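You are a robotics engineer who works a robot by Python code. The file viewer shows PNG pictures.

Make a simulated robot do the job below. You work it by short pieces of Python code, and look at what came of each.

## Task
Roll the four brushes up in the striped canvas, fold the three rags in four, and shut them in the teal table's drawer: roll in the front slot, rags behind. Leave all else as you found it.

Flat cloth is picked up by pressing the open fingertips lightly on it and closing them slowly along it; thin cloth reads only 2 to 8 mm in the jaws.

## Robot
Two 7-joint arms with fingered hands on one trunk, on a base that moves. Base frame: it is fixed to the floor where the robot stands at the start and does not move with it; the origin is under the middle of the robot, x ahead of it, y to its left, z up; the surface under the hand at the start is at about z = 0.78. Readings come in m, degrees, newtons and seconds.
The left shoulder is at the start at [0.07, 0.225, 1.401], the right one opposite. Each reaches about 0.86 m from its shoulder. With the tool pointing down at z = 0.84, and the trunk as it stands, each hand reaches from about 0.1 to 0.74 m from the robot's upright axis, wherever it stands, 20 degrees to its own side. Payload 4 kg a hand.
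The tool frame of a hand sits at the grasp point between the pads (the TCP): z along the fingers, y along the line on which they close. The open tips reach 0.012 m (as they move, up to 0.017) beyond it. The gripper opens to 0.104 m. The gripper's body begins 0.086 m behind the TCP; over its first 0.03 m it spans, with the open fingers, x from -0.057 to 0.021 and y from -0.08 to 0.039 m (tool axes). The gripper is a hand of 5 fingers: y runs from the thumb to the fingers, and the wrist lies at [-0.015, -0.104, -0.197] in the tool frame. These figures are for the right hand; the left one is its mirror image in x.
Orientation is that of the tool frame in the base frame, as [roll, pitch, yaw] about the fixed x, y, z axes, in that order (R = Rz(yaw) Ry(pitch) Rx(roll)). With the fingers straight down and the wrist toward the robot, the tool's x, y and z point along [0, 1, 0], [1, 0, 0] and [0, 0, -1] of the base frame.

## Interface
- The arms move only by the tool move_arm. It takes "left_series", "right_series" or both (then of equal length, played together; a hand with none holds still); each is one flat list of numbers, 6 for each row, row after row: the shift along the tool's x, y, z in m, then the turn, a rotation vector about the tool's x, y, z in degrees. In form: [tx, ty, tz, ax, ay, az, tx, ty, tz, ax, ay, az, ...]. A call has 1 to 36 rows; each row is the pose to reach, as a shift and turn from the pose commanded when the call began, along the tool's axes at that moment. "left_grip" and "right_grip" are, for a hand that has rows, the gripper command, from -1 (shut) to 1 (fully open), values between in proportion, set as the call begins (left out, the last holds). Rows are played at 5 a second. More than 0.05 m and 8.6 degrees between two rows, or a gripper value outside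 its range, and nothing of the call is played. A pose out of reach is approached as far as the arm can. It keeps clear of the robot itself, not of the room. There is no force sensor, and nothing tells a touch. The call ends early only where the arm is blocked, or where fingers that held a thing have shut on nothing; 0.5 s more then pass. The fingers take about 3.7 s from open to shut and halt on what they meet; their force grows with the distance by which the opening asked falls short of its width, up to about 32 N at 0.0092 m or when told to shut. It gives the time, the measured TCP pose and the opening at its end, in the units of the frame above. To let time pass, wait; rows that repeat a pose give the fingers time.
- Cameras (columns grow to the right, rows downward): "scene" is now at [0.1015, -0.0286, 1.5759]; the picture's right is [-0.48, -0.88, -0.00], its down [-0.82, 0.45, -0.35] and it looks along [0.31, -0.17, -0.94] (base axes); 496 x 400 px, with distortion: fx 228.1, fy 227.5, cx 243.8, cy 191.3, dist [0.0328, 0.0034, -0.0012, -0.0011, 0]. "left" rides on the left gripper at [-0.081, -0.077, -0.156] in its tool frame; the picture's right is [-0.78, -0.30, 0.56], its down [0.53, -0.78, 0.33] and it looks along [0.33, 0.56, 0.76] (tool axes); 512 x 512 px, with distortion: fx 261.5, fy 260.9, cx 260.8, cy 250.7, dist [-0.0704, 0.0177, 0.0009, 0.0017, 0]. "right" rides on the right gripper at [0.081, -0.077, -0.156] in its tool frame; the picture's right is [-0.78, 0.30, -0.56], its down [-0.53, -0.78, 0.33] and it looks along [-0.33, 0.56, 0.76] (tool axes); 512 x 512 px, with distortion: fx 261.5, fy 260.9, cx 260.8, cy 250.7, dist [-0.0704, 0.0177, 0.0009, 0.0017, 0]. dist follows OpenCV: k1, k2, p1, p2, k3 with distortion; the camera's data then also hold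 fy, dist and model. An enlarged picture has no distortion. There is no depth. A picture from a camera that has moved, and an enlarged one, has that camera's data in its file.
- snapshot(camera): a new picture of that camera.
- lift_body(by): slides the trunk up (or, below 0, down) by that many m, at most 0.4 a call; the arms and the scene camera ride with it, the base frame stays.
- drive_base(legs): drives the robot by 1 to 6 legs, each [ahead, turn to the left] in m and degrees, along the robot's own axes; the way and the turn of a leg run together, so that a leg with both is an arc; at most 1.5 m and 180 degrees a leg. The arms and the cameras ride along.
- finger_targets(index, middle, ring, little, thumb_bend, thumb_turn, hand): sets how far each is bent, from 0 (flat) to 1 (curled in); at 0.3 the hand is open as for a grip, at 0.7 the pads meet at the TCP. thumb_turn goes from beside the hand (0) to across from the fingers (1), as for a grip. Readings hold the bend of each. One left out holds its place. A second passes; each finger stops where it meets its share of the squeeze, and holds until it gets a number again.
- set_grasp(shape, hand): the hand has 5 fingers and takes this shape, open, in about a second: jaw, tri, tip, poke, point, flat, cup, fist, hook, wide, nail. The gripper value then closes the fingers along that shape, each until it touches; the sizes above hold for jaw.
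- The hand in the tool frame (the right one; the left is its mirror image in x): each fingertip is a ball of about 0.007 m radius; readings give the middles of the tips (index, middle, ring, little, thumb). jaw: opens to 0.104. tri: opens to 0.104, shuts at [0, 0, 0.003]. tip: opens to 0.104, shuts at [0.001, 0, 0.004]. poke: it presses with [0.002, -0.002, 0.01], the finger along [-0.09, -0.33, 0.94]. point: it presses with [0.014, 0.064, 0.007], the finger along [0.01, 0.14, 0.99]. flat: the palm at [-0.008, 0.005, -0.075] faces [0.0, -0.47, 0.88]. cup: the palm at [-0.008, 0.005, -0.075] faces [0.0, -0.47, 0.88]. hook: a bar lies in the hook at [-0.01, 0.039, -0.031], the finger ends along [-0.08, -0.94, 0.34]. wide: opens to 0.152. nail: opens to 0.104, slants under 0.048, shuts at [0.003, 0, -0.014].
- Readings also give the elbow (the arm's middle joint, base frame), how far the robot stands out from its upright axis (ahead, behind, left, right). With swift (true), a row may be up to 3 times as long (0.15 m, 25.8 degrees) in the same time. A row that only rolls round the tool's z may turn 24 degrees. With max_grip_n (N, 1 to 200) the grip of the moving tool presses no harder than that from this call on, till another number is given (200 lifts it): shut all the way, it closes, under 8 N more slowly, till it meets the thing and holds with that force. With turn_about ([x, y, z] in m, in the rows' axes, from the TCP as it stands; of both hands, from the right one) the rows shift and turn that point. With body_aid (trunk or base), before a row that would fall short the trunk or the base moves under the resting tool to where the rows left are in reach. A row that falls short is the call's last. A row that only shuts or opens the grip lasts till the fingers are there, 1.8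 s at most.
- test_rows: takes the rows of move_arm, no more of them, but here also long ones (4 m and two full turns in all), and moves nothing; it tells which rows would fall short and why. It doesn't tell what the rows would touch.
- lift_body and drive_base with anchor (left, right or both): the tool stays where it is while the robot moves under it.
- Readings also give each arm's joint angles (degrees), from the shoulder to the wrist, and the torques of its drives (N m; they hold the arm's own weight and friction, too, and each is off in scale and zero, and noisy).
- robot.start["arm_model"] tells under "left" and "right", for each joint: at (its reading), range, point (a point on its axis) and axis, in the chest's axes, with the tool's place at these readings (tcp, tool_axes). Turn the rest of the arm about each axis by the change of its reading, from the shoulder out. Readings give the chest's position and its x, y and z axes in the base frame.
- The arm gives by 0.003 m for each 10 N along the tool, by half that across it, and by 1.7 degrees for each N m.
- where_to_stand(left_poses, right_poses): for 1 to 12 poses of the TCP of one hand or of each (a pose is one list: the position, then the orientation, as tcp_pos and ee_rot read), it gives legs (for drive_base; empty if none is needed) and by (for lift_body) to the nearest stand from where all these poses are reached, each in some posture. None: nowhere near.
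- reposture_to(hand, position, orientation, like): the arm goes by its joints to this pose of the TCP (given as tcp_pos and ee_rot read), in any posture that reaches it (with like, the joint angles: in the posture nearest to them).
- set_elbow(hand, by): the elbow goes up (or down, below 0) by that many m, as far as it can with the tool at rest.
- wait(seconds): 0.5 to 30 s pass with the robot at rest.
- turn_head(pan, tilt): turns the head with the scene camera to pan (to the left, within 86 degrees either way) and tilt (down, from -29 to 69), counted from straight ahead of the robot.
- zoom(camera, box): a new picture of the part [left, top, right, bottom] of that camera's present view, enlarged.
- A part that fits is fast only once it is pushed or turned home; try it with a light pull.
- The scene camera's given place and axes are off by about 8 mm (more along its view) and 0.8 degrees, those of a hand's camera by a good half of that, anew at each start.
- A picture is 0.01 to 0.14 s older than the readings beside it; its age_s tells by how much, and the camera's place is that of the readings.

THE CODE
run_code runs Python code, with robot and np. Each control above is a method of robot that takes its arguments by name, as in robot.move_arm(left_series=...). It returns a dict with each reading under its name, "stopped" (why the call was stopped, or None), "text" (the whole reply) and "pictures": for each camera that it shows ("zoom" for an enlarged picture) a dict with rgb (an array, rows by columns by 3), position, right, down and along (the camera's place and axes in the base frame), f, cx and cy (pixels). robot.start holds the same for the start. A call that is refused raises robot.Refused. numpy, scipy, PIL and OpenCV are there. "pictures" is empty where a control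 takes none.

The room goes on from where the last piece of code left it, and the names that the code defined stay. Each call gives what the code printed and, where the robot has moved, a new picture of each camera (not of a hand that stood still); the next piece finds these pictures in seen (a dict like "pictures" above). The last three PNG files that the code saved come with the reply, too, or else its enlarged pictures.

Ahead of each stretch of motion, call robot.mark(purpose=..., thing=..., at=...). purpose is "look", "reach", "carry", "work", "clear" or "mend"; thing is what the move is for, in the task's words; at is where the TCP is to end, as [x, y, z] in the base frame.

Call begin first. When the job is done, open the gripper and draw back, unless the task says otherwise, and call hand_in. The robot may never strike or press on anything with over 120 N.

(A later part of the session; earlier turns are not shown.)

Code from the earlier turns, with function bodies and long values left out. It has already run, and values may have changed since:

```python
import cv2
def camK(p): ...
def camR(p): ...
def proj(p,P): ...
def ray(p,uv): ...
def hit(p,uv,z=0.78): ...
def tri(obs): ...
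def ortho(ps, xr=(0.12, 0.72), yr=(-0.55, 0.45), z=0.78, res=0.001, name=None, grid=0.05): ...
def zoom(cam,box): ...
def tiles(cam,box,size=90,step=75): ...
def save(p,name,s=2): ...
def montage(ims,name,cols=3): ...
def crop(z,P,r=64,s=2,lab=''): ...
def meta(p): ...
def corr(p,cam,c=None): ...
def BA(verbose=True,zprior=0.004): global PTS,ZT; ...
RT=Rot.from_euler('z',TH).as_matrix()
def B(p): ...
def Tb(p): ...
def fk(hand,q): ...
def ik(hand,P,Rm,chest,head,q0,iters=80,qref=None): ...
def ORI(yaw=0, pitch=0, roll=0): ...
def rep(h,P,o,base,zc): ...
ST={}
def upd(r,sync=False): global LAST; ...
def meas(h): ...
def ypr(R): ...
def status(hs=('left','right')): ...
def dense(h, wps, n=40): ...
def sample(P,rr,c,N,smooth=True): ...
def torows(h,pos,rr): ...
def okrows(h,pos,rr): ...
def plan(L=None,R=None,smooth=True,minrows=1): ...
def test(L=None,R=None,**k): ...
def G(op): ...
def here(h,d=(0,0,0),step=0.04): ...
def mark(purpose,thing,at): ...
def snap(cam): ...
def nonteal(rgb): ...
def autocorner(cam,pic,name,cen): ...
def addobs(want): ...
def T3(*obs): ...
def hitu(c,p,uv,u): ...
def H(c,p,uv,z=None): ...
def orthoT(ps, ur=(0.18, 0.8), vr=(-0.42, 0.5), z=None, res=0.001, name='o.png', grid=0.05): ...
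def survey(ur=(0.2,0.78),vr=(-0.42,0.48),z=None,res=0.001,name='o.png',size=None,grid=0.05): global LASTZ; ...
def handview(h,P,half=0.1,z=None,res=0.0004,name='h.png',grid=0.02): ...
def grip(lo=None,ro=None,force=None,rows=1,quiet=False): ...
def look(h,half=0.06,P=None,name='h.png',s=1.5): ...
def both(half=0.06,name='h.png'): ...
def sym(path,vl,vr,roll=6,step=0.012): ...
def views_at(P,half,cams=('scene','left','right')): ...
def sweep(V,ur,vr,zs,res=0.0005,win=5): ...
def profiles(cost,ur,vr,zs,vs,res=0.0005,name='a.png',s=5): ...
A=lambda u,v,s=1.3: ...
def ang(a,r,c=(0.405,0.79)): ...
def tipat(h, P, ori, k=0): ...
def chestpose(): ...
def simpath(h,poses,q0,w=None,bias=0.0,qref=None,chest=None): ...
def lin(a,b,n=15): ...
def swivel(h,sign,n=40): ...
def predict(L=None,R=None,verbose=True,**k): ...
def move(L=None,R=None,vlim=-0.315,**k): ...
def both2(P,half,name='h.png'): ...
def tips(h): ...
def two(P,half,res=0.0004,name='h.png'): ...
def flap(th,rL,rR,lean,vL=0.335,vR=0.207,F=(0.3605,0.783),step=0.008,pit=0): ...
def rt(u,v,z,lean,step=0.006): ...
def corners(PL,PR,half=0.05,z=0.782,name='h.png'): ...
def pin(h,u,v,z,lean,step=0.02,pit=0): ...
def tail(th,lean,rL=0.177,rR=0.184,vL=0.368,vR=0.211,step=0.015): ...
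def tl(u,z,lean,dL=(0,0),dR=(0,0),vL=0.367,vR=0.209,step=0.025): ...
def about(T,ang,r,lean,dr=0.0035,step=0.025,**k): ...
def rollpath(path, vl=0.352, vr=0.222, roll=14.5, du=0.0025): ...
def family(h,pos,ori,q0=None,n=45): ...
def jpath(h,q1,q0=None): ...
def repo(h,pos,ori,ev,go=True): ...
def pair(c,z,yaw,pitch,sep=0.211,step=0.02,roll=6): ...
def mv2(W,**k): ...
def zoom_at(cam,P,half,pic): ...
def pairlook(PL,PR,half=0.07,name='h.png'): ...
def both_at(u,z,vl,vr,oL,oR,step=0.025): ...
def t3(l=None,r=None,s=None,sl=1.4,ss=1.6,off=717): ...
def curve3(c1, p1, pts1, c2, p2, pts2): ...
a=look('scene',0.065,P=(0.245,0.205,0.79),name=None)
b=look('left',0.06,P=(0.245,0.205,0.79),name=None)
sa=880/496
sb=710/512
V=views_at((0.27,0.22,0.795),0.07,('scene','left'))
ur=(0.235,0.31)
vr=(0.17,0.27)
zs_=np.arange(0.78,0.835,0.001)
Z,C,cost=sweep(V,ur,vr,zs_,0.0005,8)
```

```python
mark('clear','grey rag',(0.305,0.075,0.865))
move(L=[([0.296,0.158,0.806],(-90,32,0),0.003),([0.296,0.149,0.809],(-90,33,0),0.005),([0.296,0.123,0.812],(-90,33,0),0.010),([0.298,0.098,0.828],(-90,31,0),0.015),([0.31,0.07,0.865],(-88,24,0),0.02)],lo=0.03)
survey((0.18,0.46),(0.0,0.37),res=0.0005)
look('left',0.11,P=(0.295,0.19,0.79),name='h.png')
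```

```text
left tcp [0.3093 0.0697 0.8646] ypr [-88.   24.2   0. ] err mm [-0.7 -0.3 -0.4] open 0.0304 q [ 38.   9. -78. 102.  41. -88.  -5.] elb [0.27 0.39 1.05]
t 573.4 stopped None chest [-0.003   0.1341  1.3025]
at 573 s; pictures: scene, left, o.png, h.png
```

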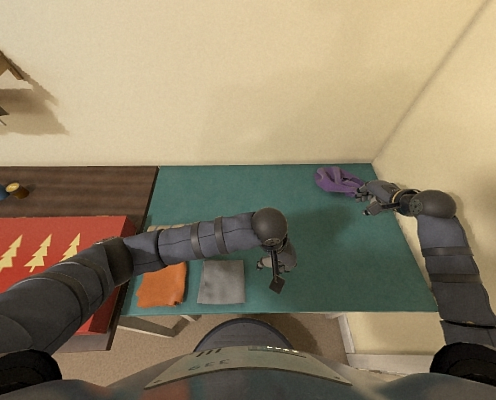

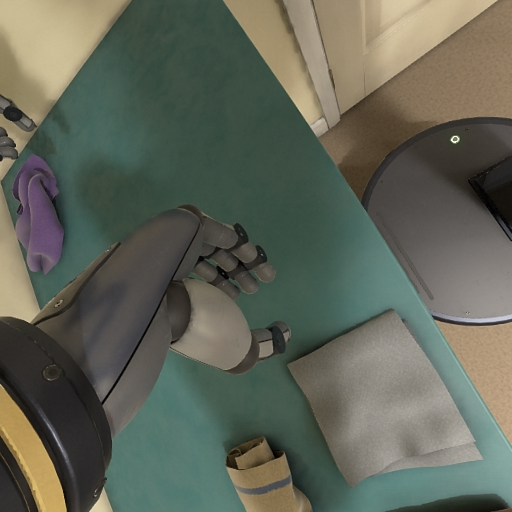

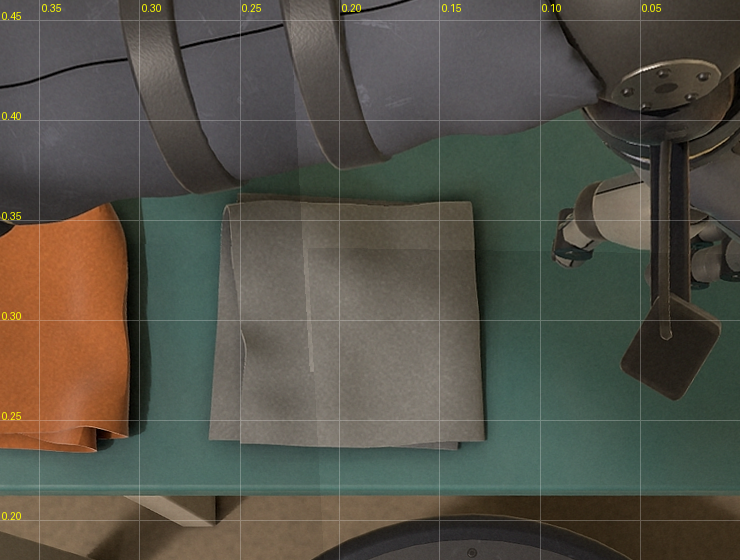

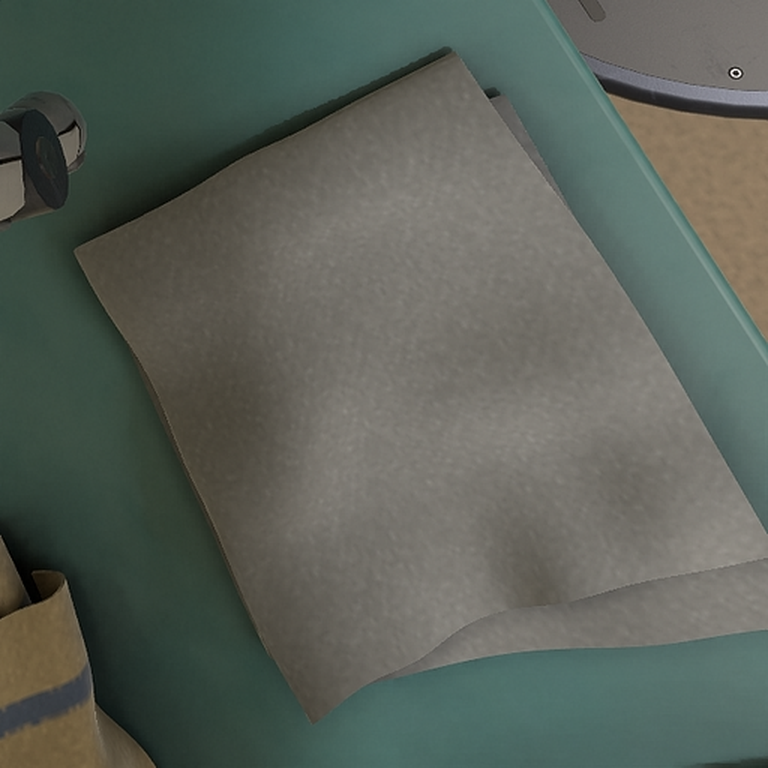

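```python
P=(0.655,-0.245,0.795)
zs=look('scene',0.115,P=P,name='s.png',s=2)
zl=look('left',0.115,P=P,name=None);zr=look('right',0.115,P=P,name=None)
montage([cv2.resize(zl['rgb'],None,fx=1.6,fy=1.6,interpolation=cv2.INTER_CUBIC),cv2.resize(zr['rgb'],None,fx=1.6,fy=1.6,interpolation=cv2.INTER_CUBIC)],'h.png',2)
```

```text
at 573 s; pictures: s.png, h.png
```

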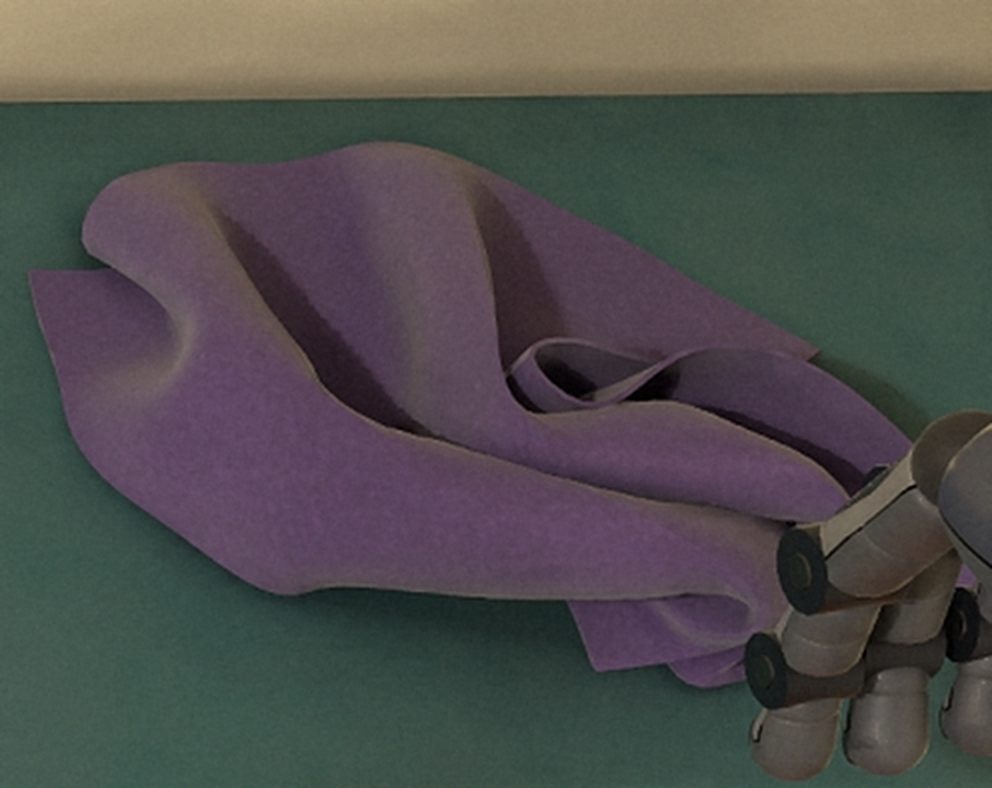

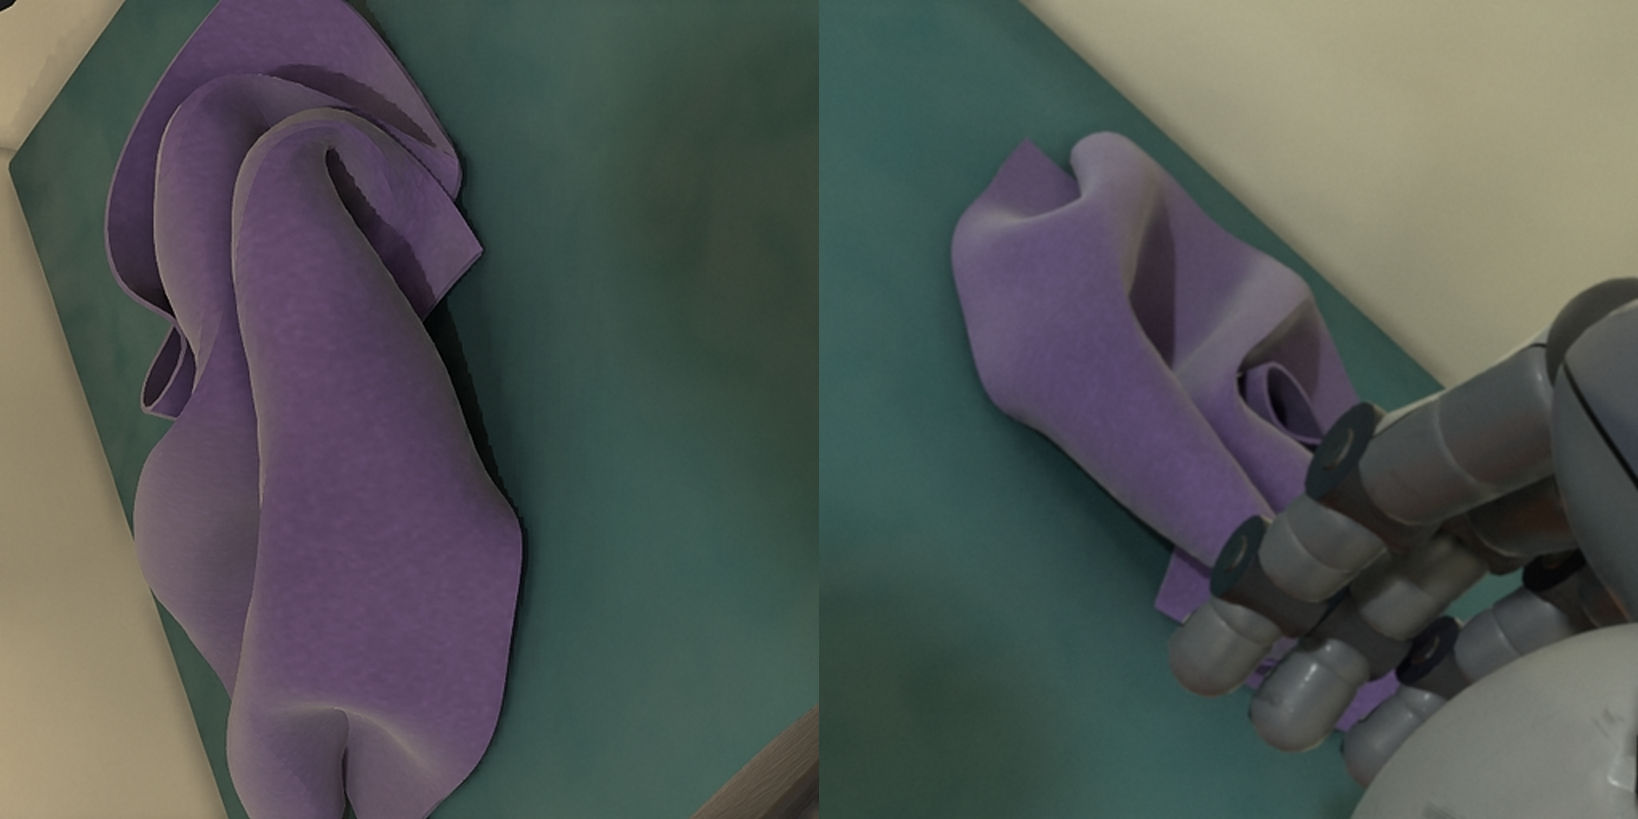

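```python
P=(0.68,-0.17,0.79)
zs=look('scene',0.055,P=P,name=None);zr=look('right',0.055,P=P,name=None);zl=look('left',0.055,P=P,name=None)
montage([cv2.resize(zl['rgb'],None,fx=1.4,fy=1.4,interpolation=cv2.INTER_CUBIC),cv2.resize(zr['rgb'],None,fx=1.4,fy=1.4,interpolation=cv2.INTER_CUBIC)],'h.png',2);save(zs,'s.png',1.6)
V=[('scene',zs),('left',zl),('right',zr)]
orthoT([('right',zr)],(0.62,0.74),(-0.23,-0.11),0.782,0.0002,'o.png',0.01)
```

```text
at 573 s; pictures: h.png, s.png, o.png
```

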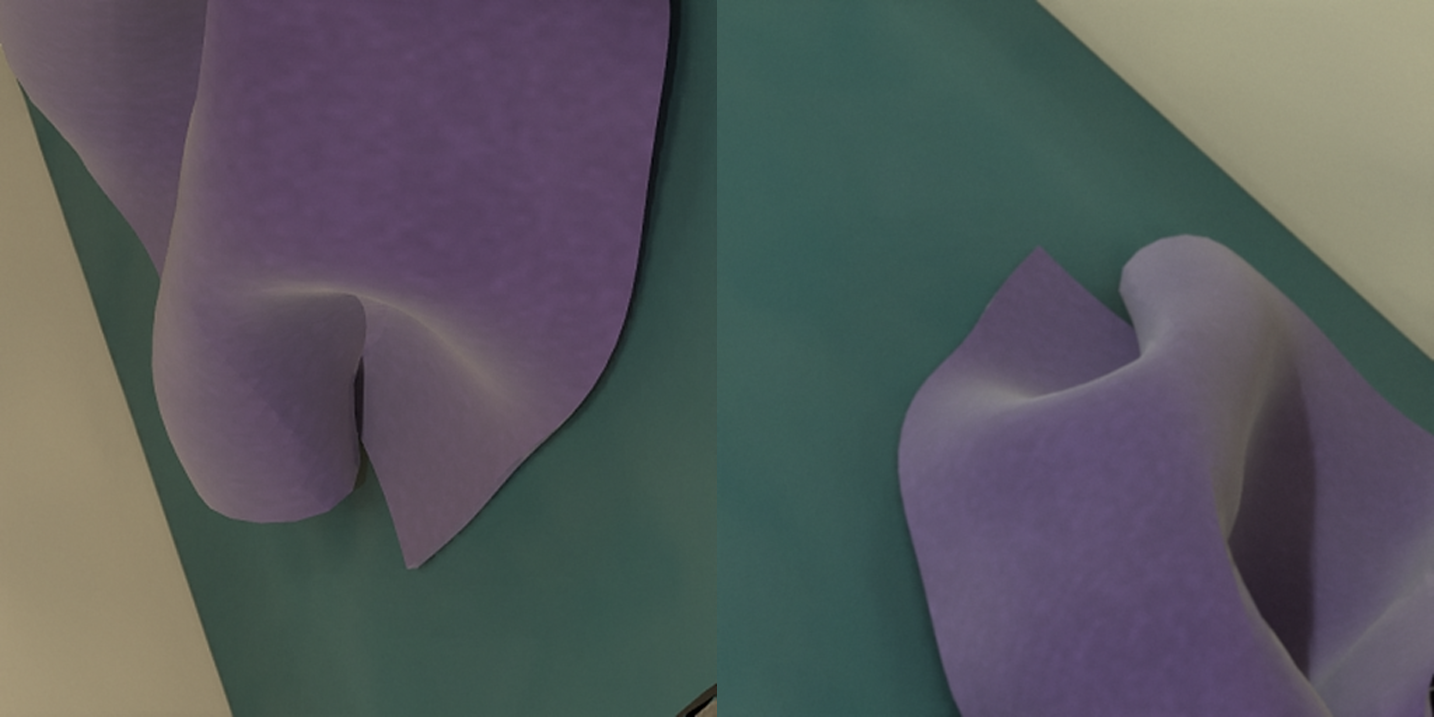

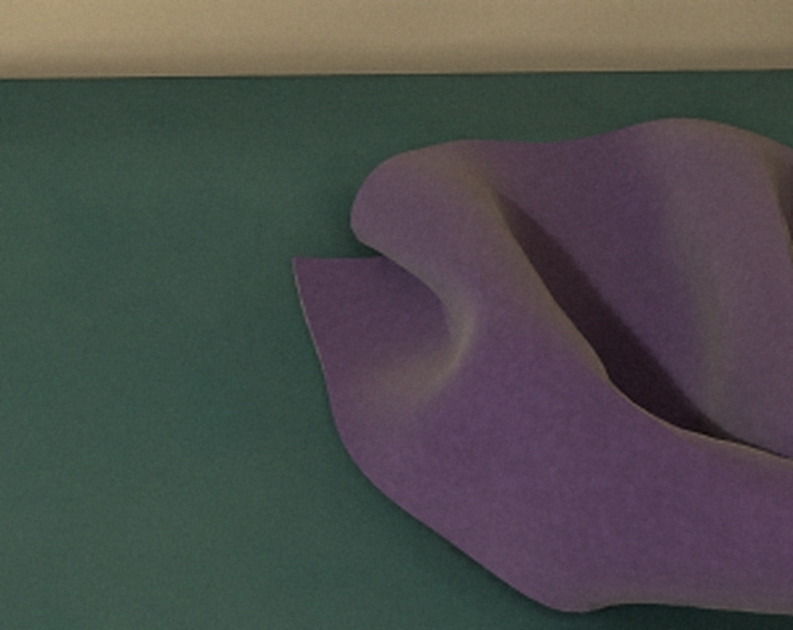

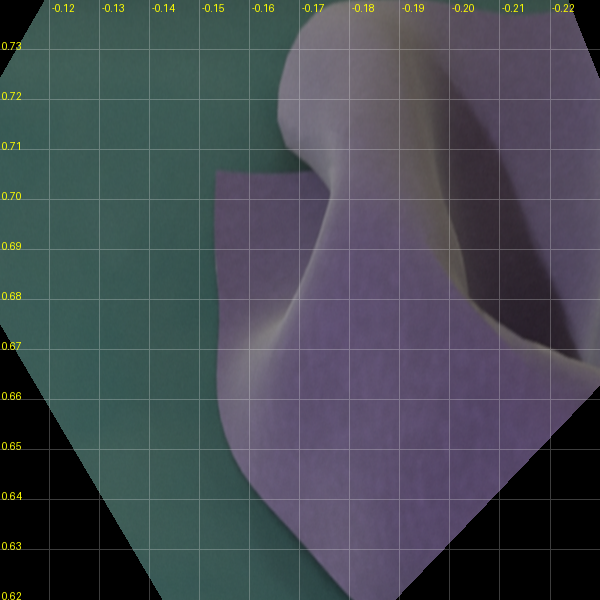

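```python
oP=(0,-2.5,-12)
Rp=[([0.58,-0.195,0.885],(2,-4,-6),0.035),([0.668,-0.169,0.85],oP,0.03),([0.674,-0.168,0.822],oP,0.015)]
Rq=[([0.675,-0.168,0.7915],oP,0.02),([0.689,-0.168,0.7915],oP,0.02),([0.66,-0.16,0.88],(10,-4,-14),0.04),([0.56,-0.09,1.0],(50,-5,-22),0.04),([0.48,-0.04,1.075],(85,-5,-28),0.04)]
test(None,Rp+Rq);predict(None,Rp+Rq,True)
```

```text
rows 23 every row is in reach
right fingertips at the last pose, as now bent (base frame): [[0.468, -0.1, 1.07], [0.483, -0.104, 1.078], [0.495, -0.108, 1.09], [0.503, -0.11, 1.108], [0.463, -0.141, 1.071]]
right end q [ 22.  40. -13. 124.  68. -79. -52.] elbow end [ 0.18 -0.3   1.07] v range [-0.298 -0.144] zmin 1.004 wrist v min -0.249 wrist zmin 0.983
at 573 s; pictures: scene
```

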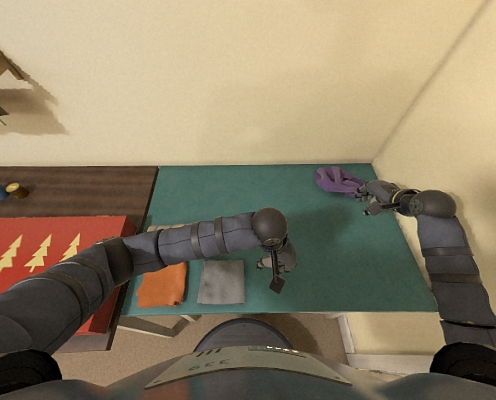

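```python
mark('reach','purple rag corner',(0.675,-0.168,0.7915))
move(R=Rp+[([0.6745,-0.168,0.803],oP,0.009),([0.6745,-0.168,0.7915],oP,0.005)],ro=0.03)
print(tips('right').round(4))
both2((0.68,-0.17,0.79),0.055)
```

```text
right tcp [ 0.6751 -0.1679  0.7939] ypr [ -0.2  -2.6 -12.1] err mm [0.6 0.1 2.4] open 0.0285 q [ 32.  12. -14.  53.   0. -45.   8.] elb [ 0.26 -0.15  1.04]
t 576.5 stopped None chest [-0.0036  0.1345  1.302 ]
[[ 0.6975 -0.1622  0.7897]
 [ 0.6972 -0.1796  0.7933]
 [ 0.6969 -0.1955  0.8003]
 [ 0.6979 -0.2074  0.8158]
 [ 0.6523 -0.1678  0.7908]]
at 576 s; pictures: scene, right, h.png
```

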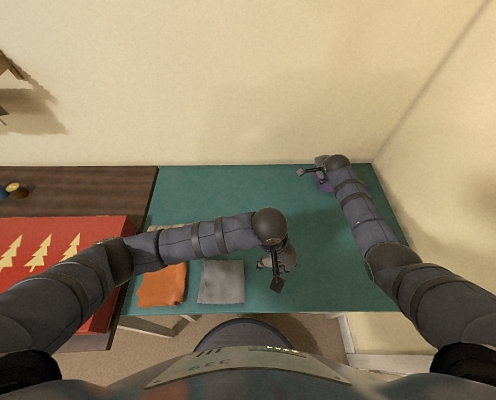

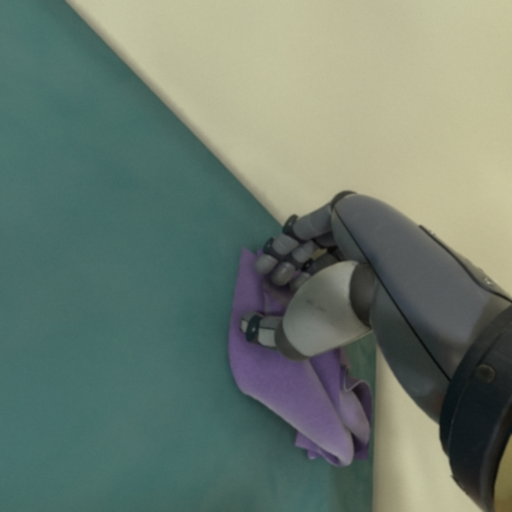

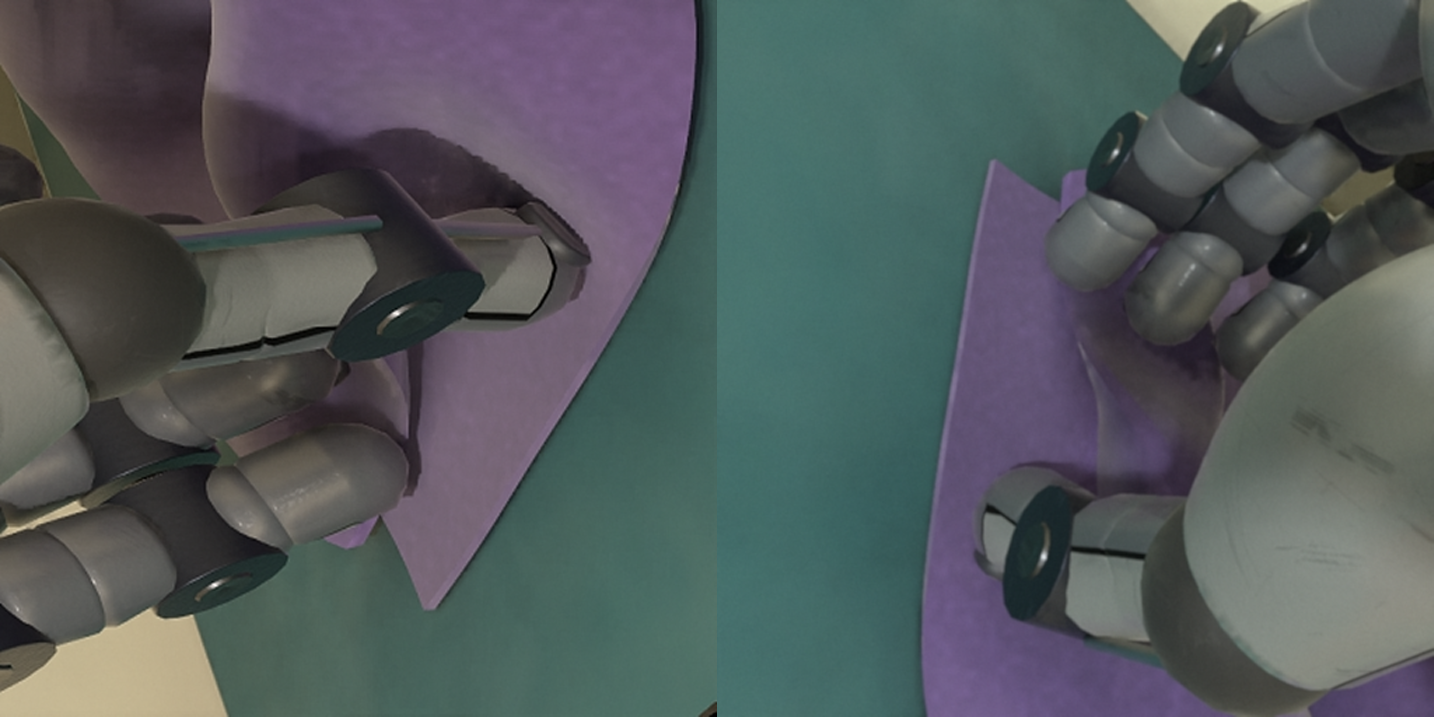

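```python
move(R=[([0.687,-0.168,0.7915],oP,0.0022)],ro=0,force=12,minrows=6,quiet=True)
grip(None,0,12,rows=2)
both2((0.685,-0.17,0.79),0.055)
```

```text
right open 0.0 err [ 0.2 -0.   2.4] tips [[6.7, 0.4, 3.4], [-12.0, 2.0, 5.1], [-28.1, -0.2, -0.1], [-43.2, 2.3, -11.9], [0.0, -5.8, 4.4]] t 580.2
at 580 s; pictures: scene, right, h.png
```

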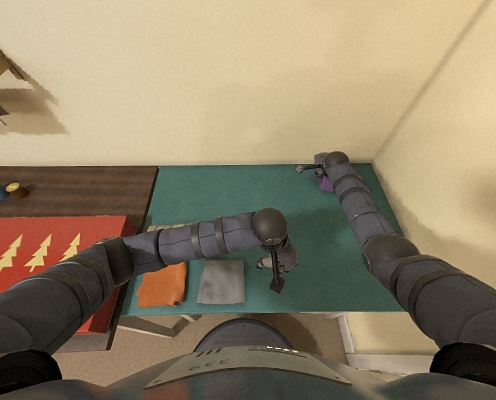

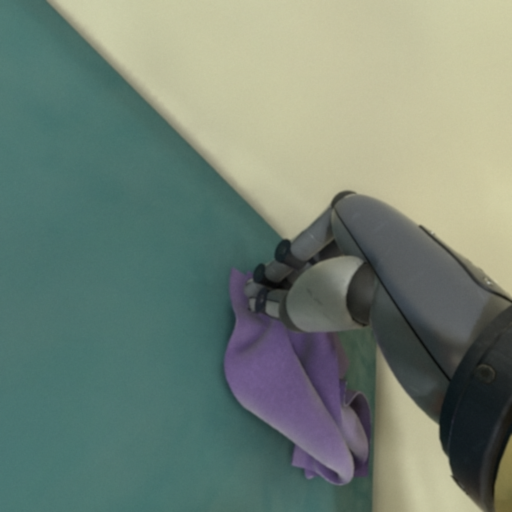

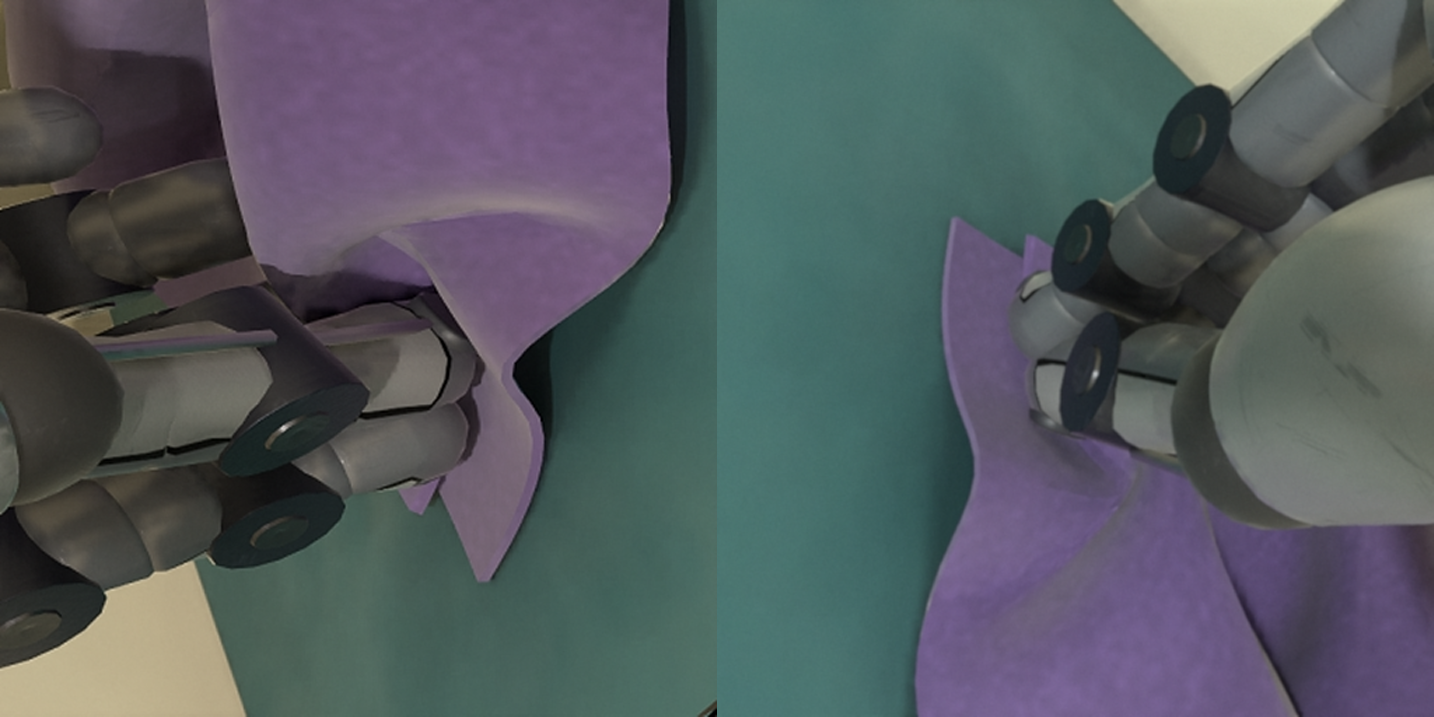

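```python
move(R=[([0.684,-0.166,0.825],oP,0.012)],quiet=True)
print(np.array(ST['right_fingertips'])*1000)
both2((0.68,-0.17,0.795),0.06)
```

```text
[[  6.5   1.1   4. ]
 [-12.    2.    5.1]
 [-28.1  -0.2  -0.1]
 [-43.2   2.3 -11.9]
 [  0.   -5.8   4.4]]
at 582 s; pictures: scene, right, h.png
```

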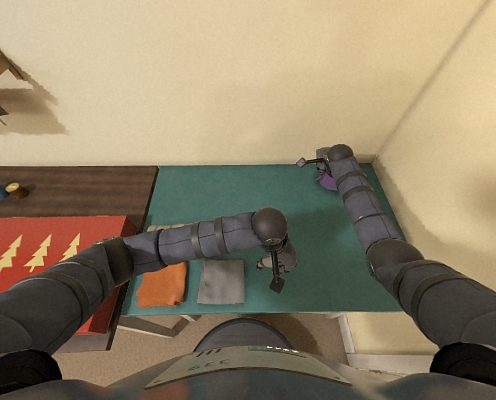

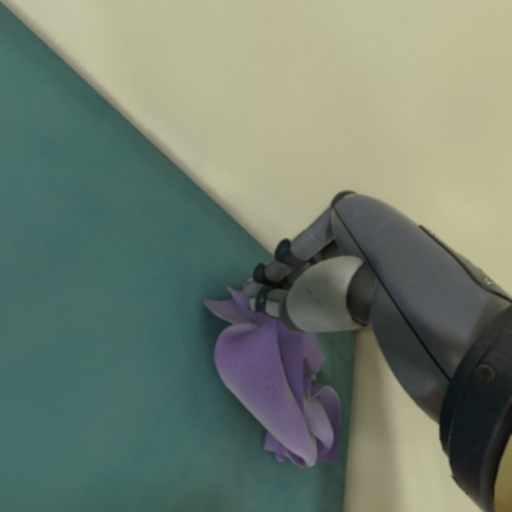

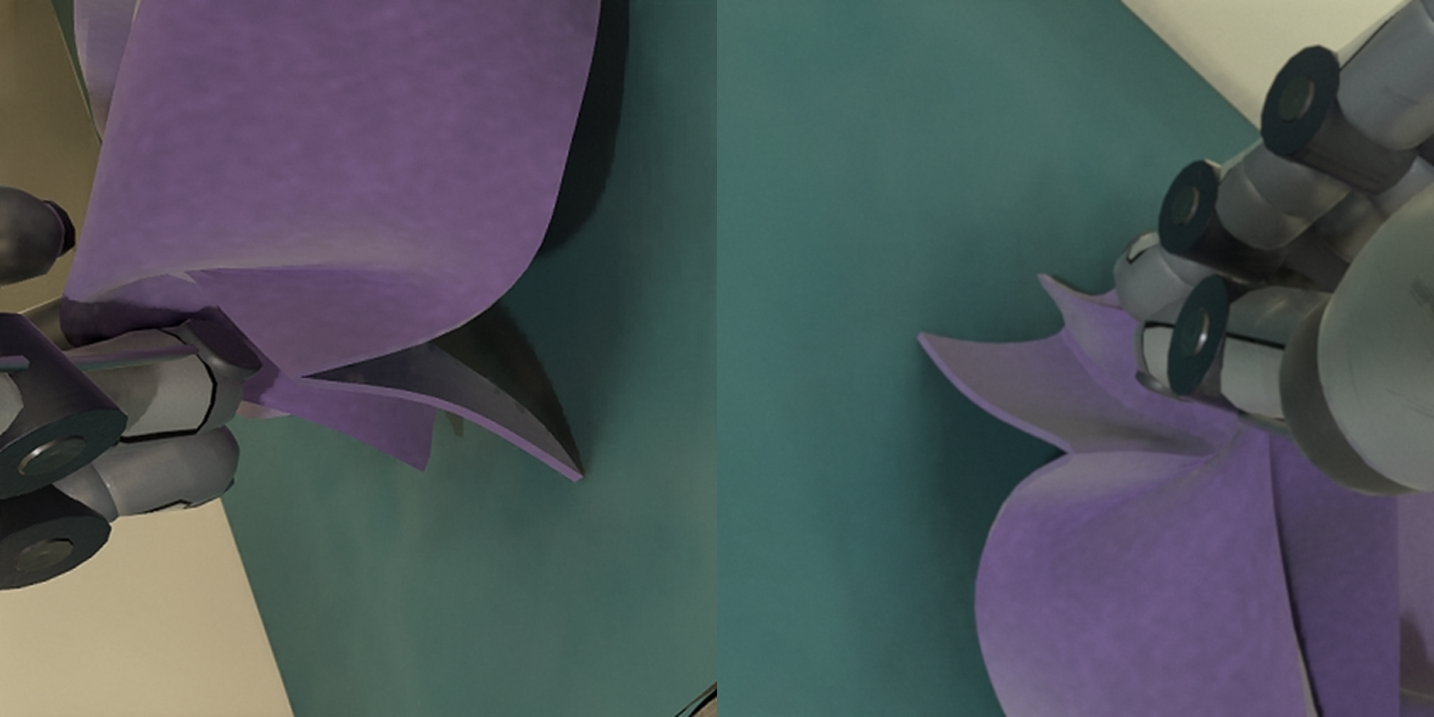

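```python
Rp=[([0.665,-0.16,0.90],(3,-6,-10),0.02),([0.59,-0.10,1.0],(12,-18,-3),0.028),([0.52,-0.03,1.065],(20,-28,5),0.028)]
Lp=[([0.335,0.10,0.89],(-75,14,0),0.02,16),([0.37,0.15,0.915],(-50,-5,-8),0.02,16),([0.385,0.17,0.92],(-32,-14,-14),0.02,16)]
test(Lp,Rp);predict(Lp,Rp,True)
mark('carry','purple rag',(0.52,-0.03,1.065))
move(L=Lp,R=Rp)
P=(0.52,-0.03,0.93)
zl=look('left',0.17,P=P,name=None);zr=look('right',0.17,P=P,name=None);zs=look('scene',0.17,P=P,name=None)
montage([cv2.resize(zl['rgb'],None,fx=1.4,fy=1.4),cv2.resize(zr['rgb'],None,fx=1.4,fy=1.4)],'h.png',2);save(zs,'s.png',1.6)
```

```text
rows 15 every row is in reach
left fingertips at the last pose, as now bent (base frame): [[0.419, 0.083, 0.922], [0.431, 0.095, 0.918], [0.443, 0.107, 0.919], [0.455, 0.12, 0.927], [0.391, 0.117, 0.911]]
right fingertips at the last pose, as now bent (base frame): [[0.509, -0.109, 1.062], [0.514, -0.128, 1.061], [0.514, -0.144, 1.063], [0.514, -0.161, 1.073], [0.504, -0.117, 1.059]]
left end q [  6.  37. -44. 127.  21. -49.  29.] elbow end [0.11 0.55 1.03] v range [0.395 0.55 ] zmin 1.034 wrist v min 0.093 wrist zmin 1.077
right end q [  8.  20.  -5. 128.  31. -66.   2.] elbow end [ 0.13 -0.2   1.  ] v range [-0.206 -0.158] zmin 0.997 wrist v min -0.151 wrist zmin 1.023
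left tcp [0.3848 0.1702 0.9192] ypr [-31.8 -13.9 -14.2] err mm [-0.2  0.2 -0.8] open 0.0304 q [  6.  37. -44. 126.  21. -49.  29.] elb [0.11 0.55 1.03]
right tcp [ 0.5198 -0.03    1.0648] ypr [ 20.1 -27.9   4.9] err mm [-0.2 -0.  -0.2] open 0.0 q [  8.  21.  -5. 128.  31. -66.   3.] elb [ 0.13 -0.21  1.  ]
t 585.0 stopped None chest [-0.0027  0.1345  1.3019]
at 589 s; pictures: scene, right, left, h.png, s.png
```

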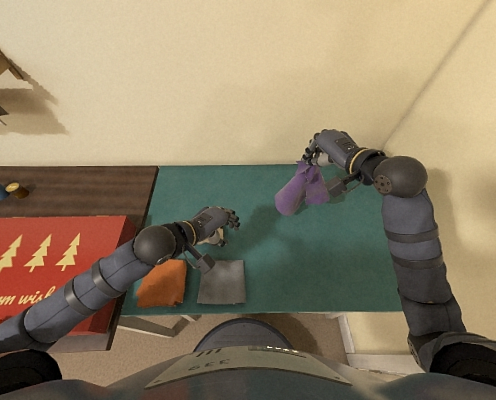

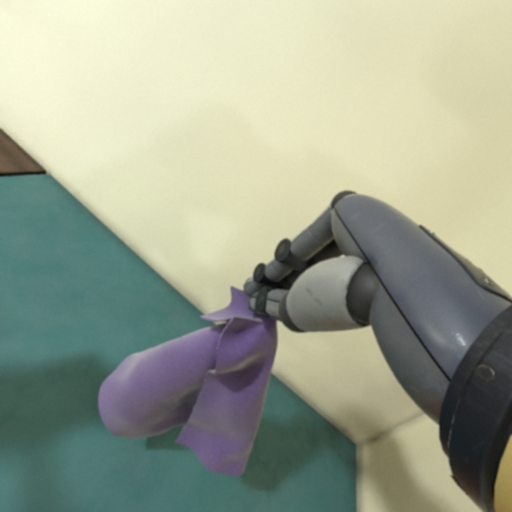

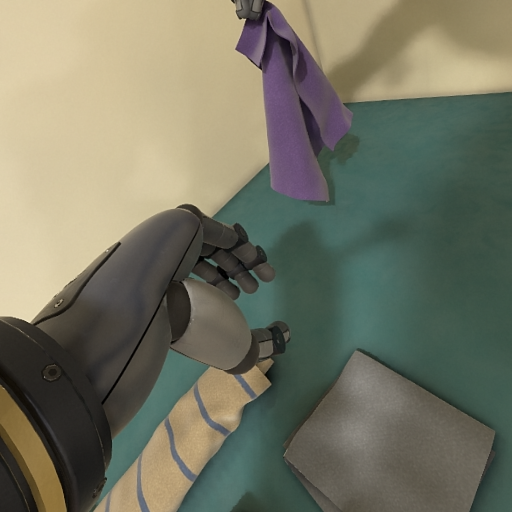

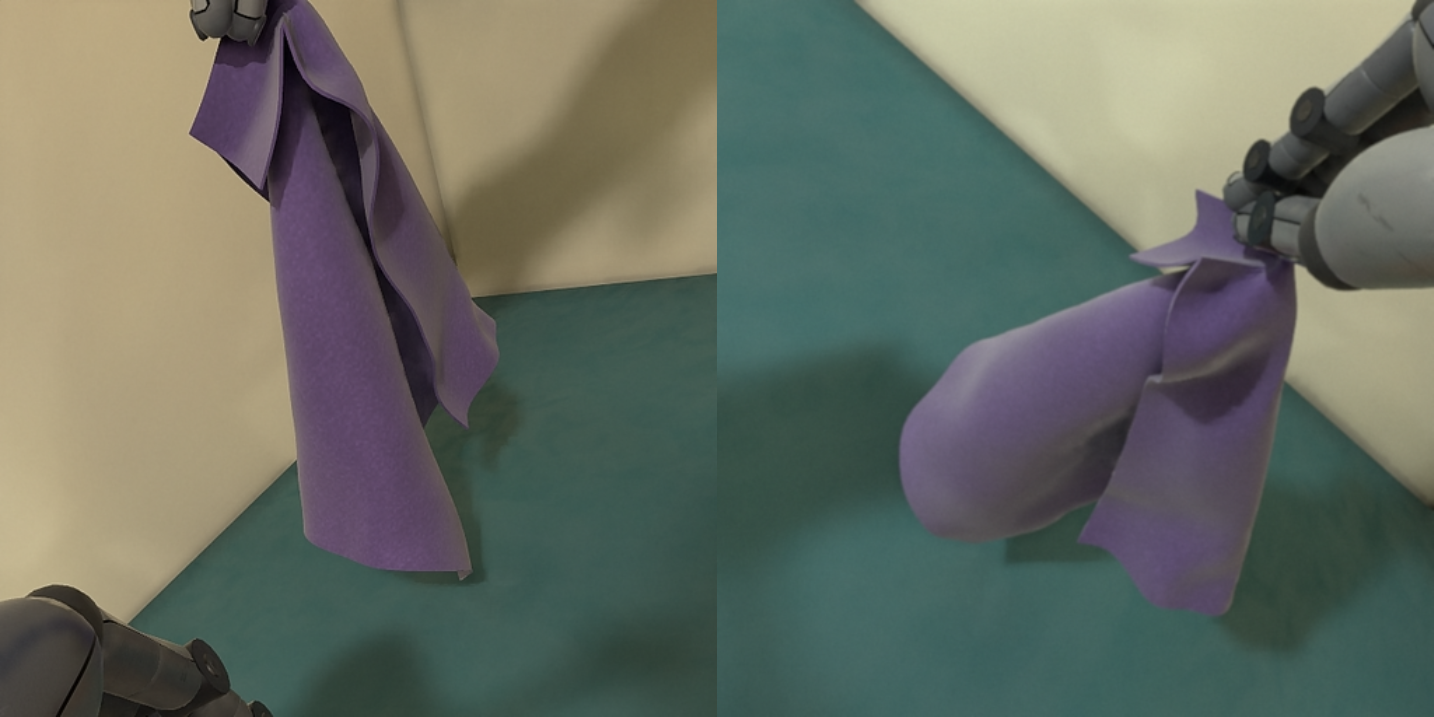

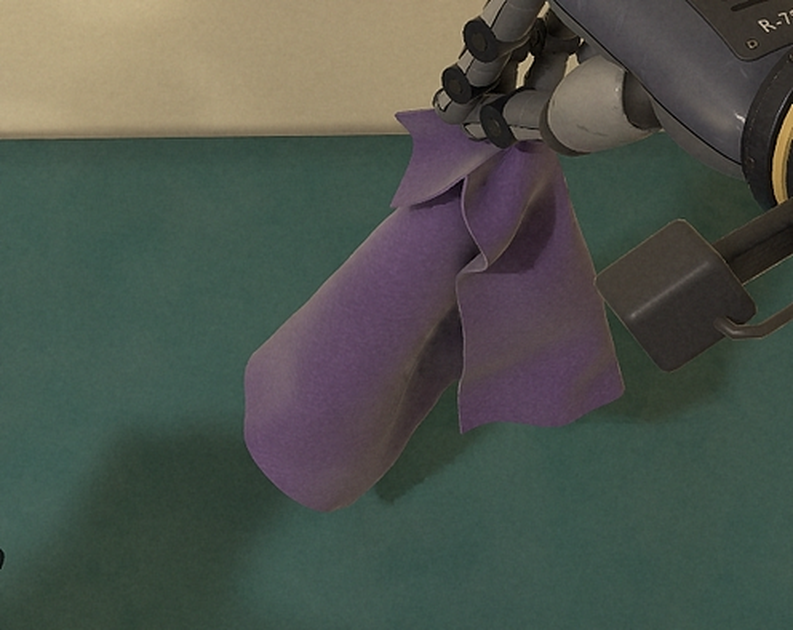

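```python
print('P3',t3((467,428),(1080,543),(460,432)))
print('P1',t3((263,192),(1131,257),(392,207)))
print('apex',t3((285,25),(1200,259),(464,180)))
print('P4?',t3((464,580),(903,470),None))
for o in curve3('scene',zs,np.array([(460,432),(459,380),(461,330),(458,280),(484,262)])/1.6,'left',zl,np.array([(467,428),(440,400),(432,350),(400,290),(372,240),(366,200),(380,150)])/1.4):print('edge',o)
for o in curve3('scene',zs,np.array([(500,423),(560,427),(600,408),(623,392)])/1.6,'right',zr,(np.array([(1080,543),(1110,555),(1155,603),(1200,612),(1225,613)])-[717,0])/1.4):print('bottom',o)
for o in curve3('scene',zs,np.array([(250,360),(245,420),(275,480),(330,511),(380,478)])/1.6,'left',zl,np.array([(303,525),(320,547),(365,566),(420,571),(458,571),(464,580)])/1.4):print('tube',o)
```

```text
P3 (array([ 0.4984, -0.0667,  0.8779]), [0.0012, 0.0046, 0.0056])
P1 (array([ 0.5116, -0.0082,  1.015 ]), [0.0012, 0.0009, 0.0004])
apex (array([ 0.4936, -0.0253,  1.0516]), [0.0007, 0.0004, 0.001])
P4? (array([0.4746, 0.0048, 0.8509]), [0.0134, 0.0134])
edge (array([ 0.4909, -0.0589,  0.8851]), 0.0004)
edge (array([ 0.4924, -0.0502,  0.9242]), 0.0)
edge (array([ 0.494 , -0.0438,  0.9585]), 0.0002)
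edge (array([ 0.4901, -0.0343,  0.9964]), 0.0018)
edge (array([ 0.5025, -0.0474,  0.9915]), 0.0012)
bottom (array([ 0.531 , -0.098 ,  0.8265]), 0.0)
bottom (array([ 0.5319, -0.1288,  0.8205]), 0.0)
bottom (array([ 0.5201, -0.1352,  0.8564]), 0.0002)
bottom (array([ 0.5126, -0.1367,  0.8816]), 0.0)
tube (array([0.5239, 0.0295, 0.8917]), 0.0038)
tube (array([0.4989, 0.0346, 0.8844]), 0.0002)
tube (array([0.4773, 0.0216, 0.8687]), 0.0002)
tube (array([ 0.4748, -0.0062,  0.844 ]), 0.0)
tube (array([ 0.5146, -0.0416,  0.8037]), 0.0004)
at 589 s; pictures: none, as the robot has not moved
```

```python
P=(0.50,-0.05,0.88)
zl=look('left',0.09,P=P,name=None);zr=look('right',0.09,P=P,name=None);zs=look('scene',0.09,P=P,name=None)
montage([cv2.resize(zl['rgb'],None,fx=1.4,fy=1.4),cv2.resize(zr['rgb'],None,fx=1.4,fy=1.4)],'h.png',2);save(zs,'s.png',1.6)
```

```text
at 592 s; pictures: h.png, s.png
```

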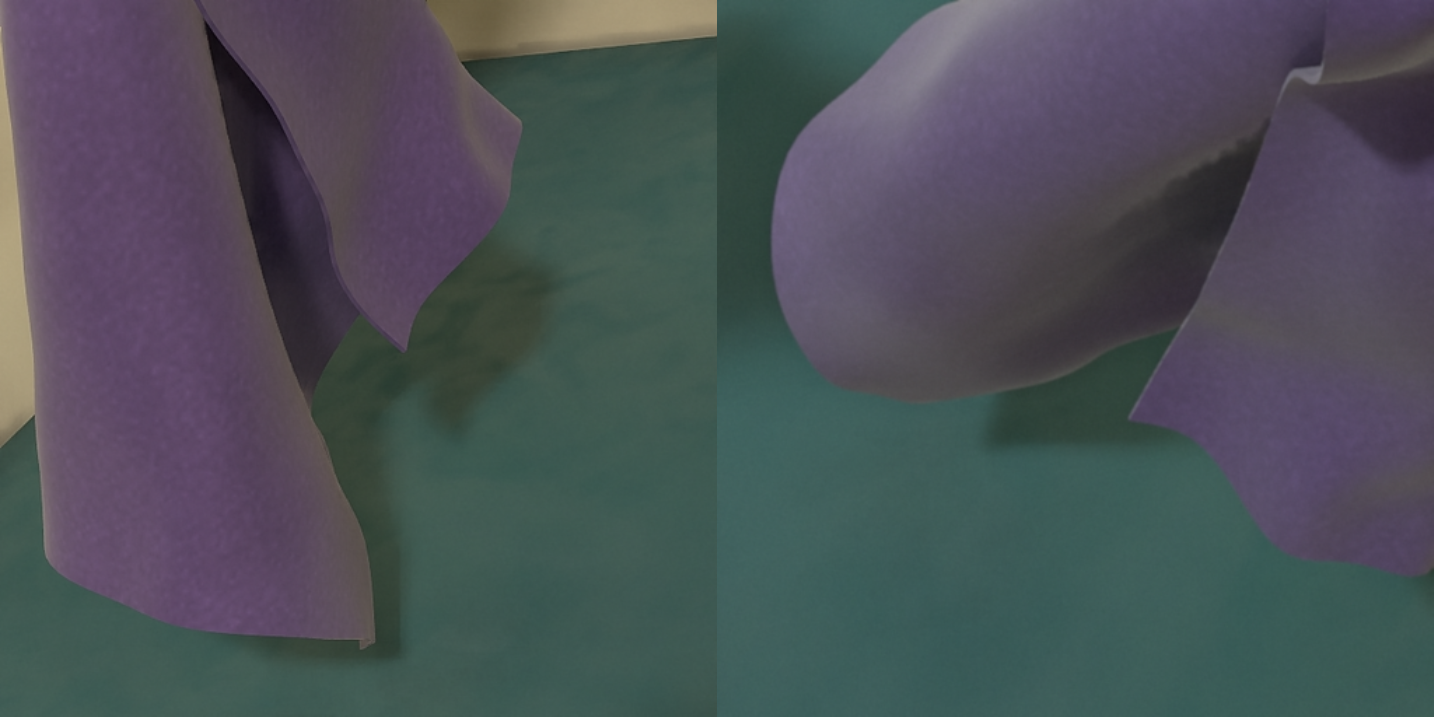

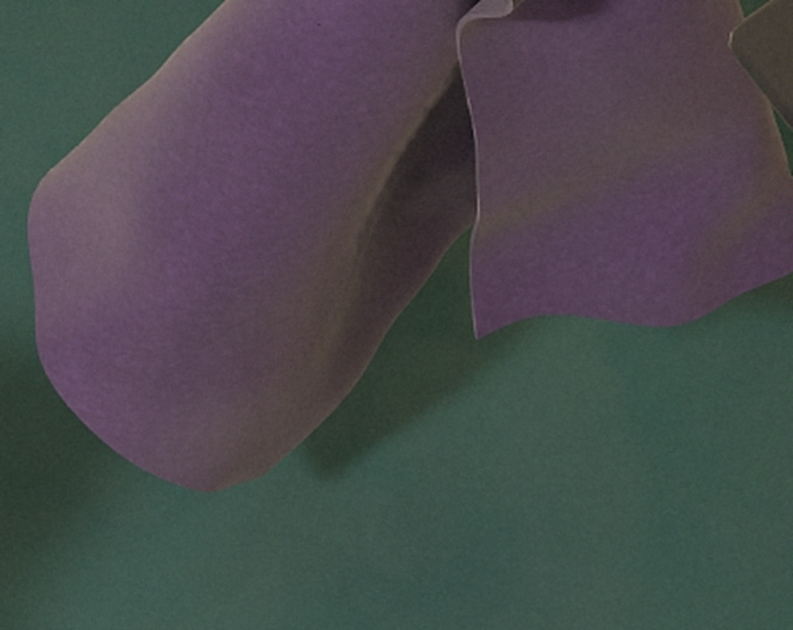

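```python
print('P3',t3((405,351),(1130,419),(477,338)),t3((405,351),None,(477,338)),t3((405,351),(1130,419),None))
for o in curve3('scene',zs,np.array([(473,290),(471,235),(478,205),(470,100)])/1.6,'left',zl,np.array([(405,351),(360,315),(335,275),(325,210),(300,160),(268,95),(205,20)])/1.4):print('edge',o)
for o in curve3('scene',zs,np.array([(510,323),(560,315),(620,322),(680,323)])/1.6,'left',zl,np.array([(405,351),(413,320),(425,297),(470,250),(508,205)])/1.4):print('bottom',o)
oA=(45,0,-62)
Rm=ORI(*oA);zdir=RT.T@Rm[:,2];print(zdir)
PA=np.array([0.497,-0.08,0.897])
Lp=[([0.40,0.07,0.925],(5,-6,-40),0.03),(PA-zdir*0.075,oA,0.025),(PA-zdir*0.035,oA,0.012)]
test(Lp+[(PA,oA,0.02)],None);predict(Lp+[(PA,oA,0.02)],None,True)
```

```text
P3 (array([ 0.4985, -0.067 ,  0.8741]), [0.0003, 0.0001, 0.0004]) (array([ 0.4985, -0.0669,  0.8742]), [0.0003, 0.0003]) (array([ 0.4984, -0.0672,  0.874 ]), [0.0001, 0.0001])
edge (array([ 0.5054, -0.0651,  0.8833]), 0.0002)
edge (array([ 0.5054, -0.0596,  0.9057]), 0.0)
edge (array([ 0.503 , -0.0573,  0.9208]), 0.0)
edge (array([ 0.5053, -0.0483,  0.9555]), 0.0)
bottom (array([ 0.5073, -0.0775,  0.8664]), 0.0)
bottom (array([ 0.5019, -0.0848,  0.8783]), 0.0)
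bottom (array([ 0.4981, -0.0965,  0.8813]), 0.0)
bottom (array([ 0.496 , -0.1086,  0.8838]), 0.0)
[ 0.6243 -0.6243 -0.4695]
rows 17 every row is in reach
left fingertips at the last pose, as now bent (base frame): [[0.498, -0.155, 0.9], [0.493, -0.148, 0.885], [0.487, -0.139, 0.872], [0.479, -0.123, 0.864], [0.459, -0.178, 0.895]]
left end q [  2. -23. -44.  68. -78. -46. 144.] elbow end [0.09 0.22 1.  ] v range [0.218 0.537] zmin 0.974 wrist v min -0.014 wrist zmin 0.964
at 592 s; pictures: scene
```

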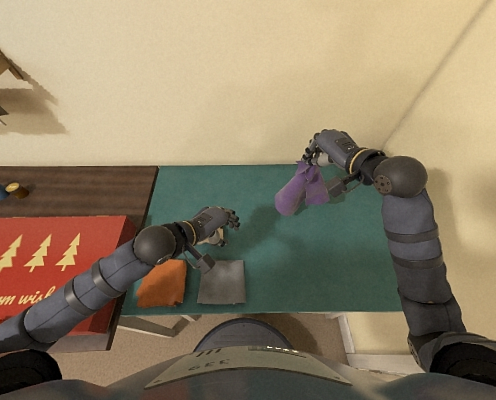

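```python
oA=(8,0,-62)
Rm=ORI(*oA);zdir=RT.T@Rm[:,2]
PA=np.array([0.478,-0.010,0.892])
Lp=[([0.425,0.12,0.93],(-12,-7,-40),0.02),(PA-zdir*0.08,oA,0.015)]
Rp=[([0.52,-0.005,1.065],(2,-28,5),0.01,4),([0.52,0.02,1.065],(-17,-28,5),0.01,4)]
test(Lp,Rp);predict(Lp,Rp,True)
mark('reach','purple rag corner',PA)
move(L=Lp,R=Rp,lo=0.024)
import time
for i in range(4): time.sleep(2.0);snap('left')
P=(0.485,0.0,0.885)
zl=look('left',0.08,P=P,name=None);zr=look('right',0.09,P=P,name=None);zs=look('scene',0.09,P=P,name=None)
montage([cv2.resize(zl['rgb'],None,fx=1.4,fy=1.4),cv2.resize(zr['rgb'],None,fx=1.4,fy=1.4)],'h.png',2);save(zs,'s.png',1.6)
```

```text
rows 11 every row is in reach
left fingertips at the last pose, as now bent (base frame): [[0.493, -0.027, 0.932], [0.493, -0.019, 0.917], [0.494, -0.008, 0.905], [0.497, 0.01, 0.897], [0.448, -0.022, 0.927]]
right fingertips at the last pose, as now bent (base frame): [[0.522, -0.062, 1.062], [0.516, -0.08, 1.06], [0.505, -0.093, 1.063], [0.495, -0.106, 1.073], [0.513, -0.067, 1.059]]
left end q [ -2.   6. -30. 105.  21. -34.  55.] elbow end [0.08 0.39 0.97] v range [0.385 0.543] zmin 0.972 wrist v min 0.225 wrist zmin 1.009
right end q [  6.  -9. -24. 127. -37. -76.  27.] elbow end [ 0.12 -0.03  0.98] v range [-0.198 -0.032] zmin 0.976 wrist v min -0.116 wrist zmin 1.188
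left tcp [0.4674 0.0597 0.9285] ypr [  8.    0.3 -61.9] err mm [-0.7 -0.2 -1.1] open 0.0245 q [ -0.   9. -33. 105.  19. -33.  60.] elb [0.08 0.4  0.97]
right tcp [0.5203 0.0198 1.0648] ypr [-17.  -27.9   5.2] err mm [ 0.3 -0.2 -0.2] open 0.0 q [ 12.   4. -32. 127. -32. -85.  40.] elb [ 0.15 -0.1   0.98]
t 594.2 stopped None chest [-0.0031  0.1342  1.3014]
at 599 s; pictures: scene, right, left, h.png, s.png
```

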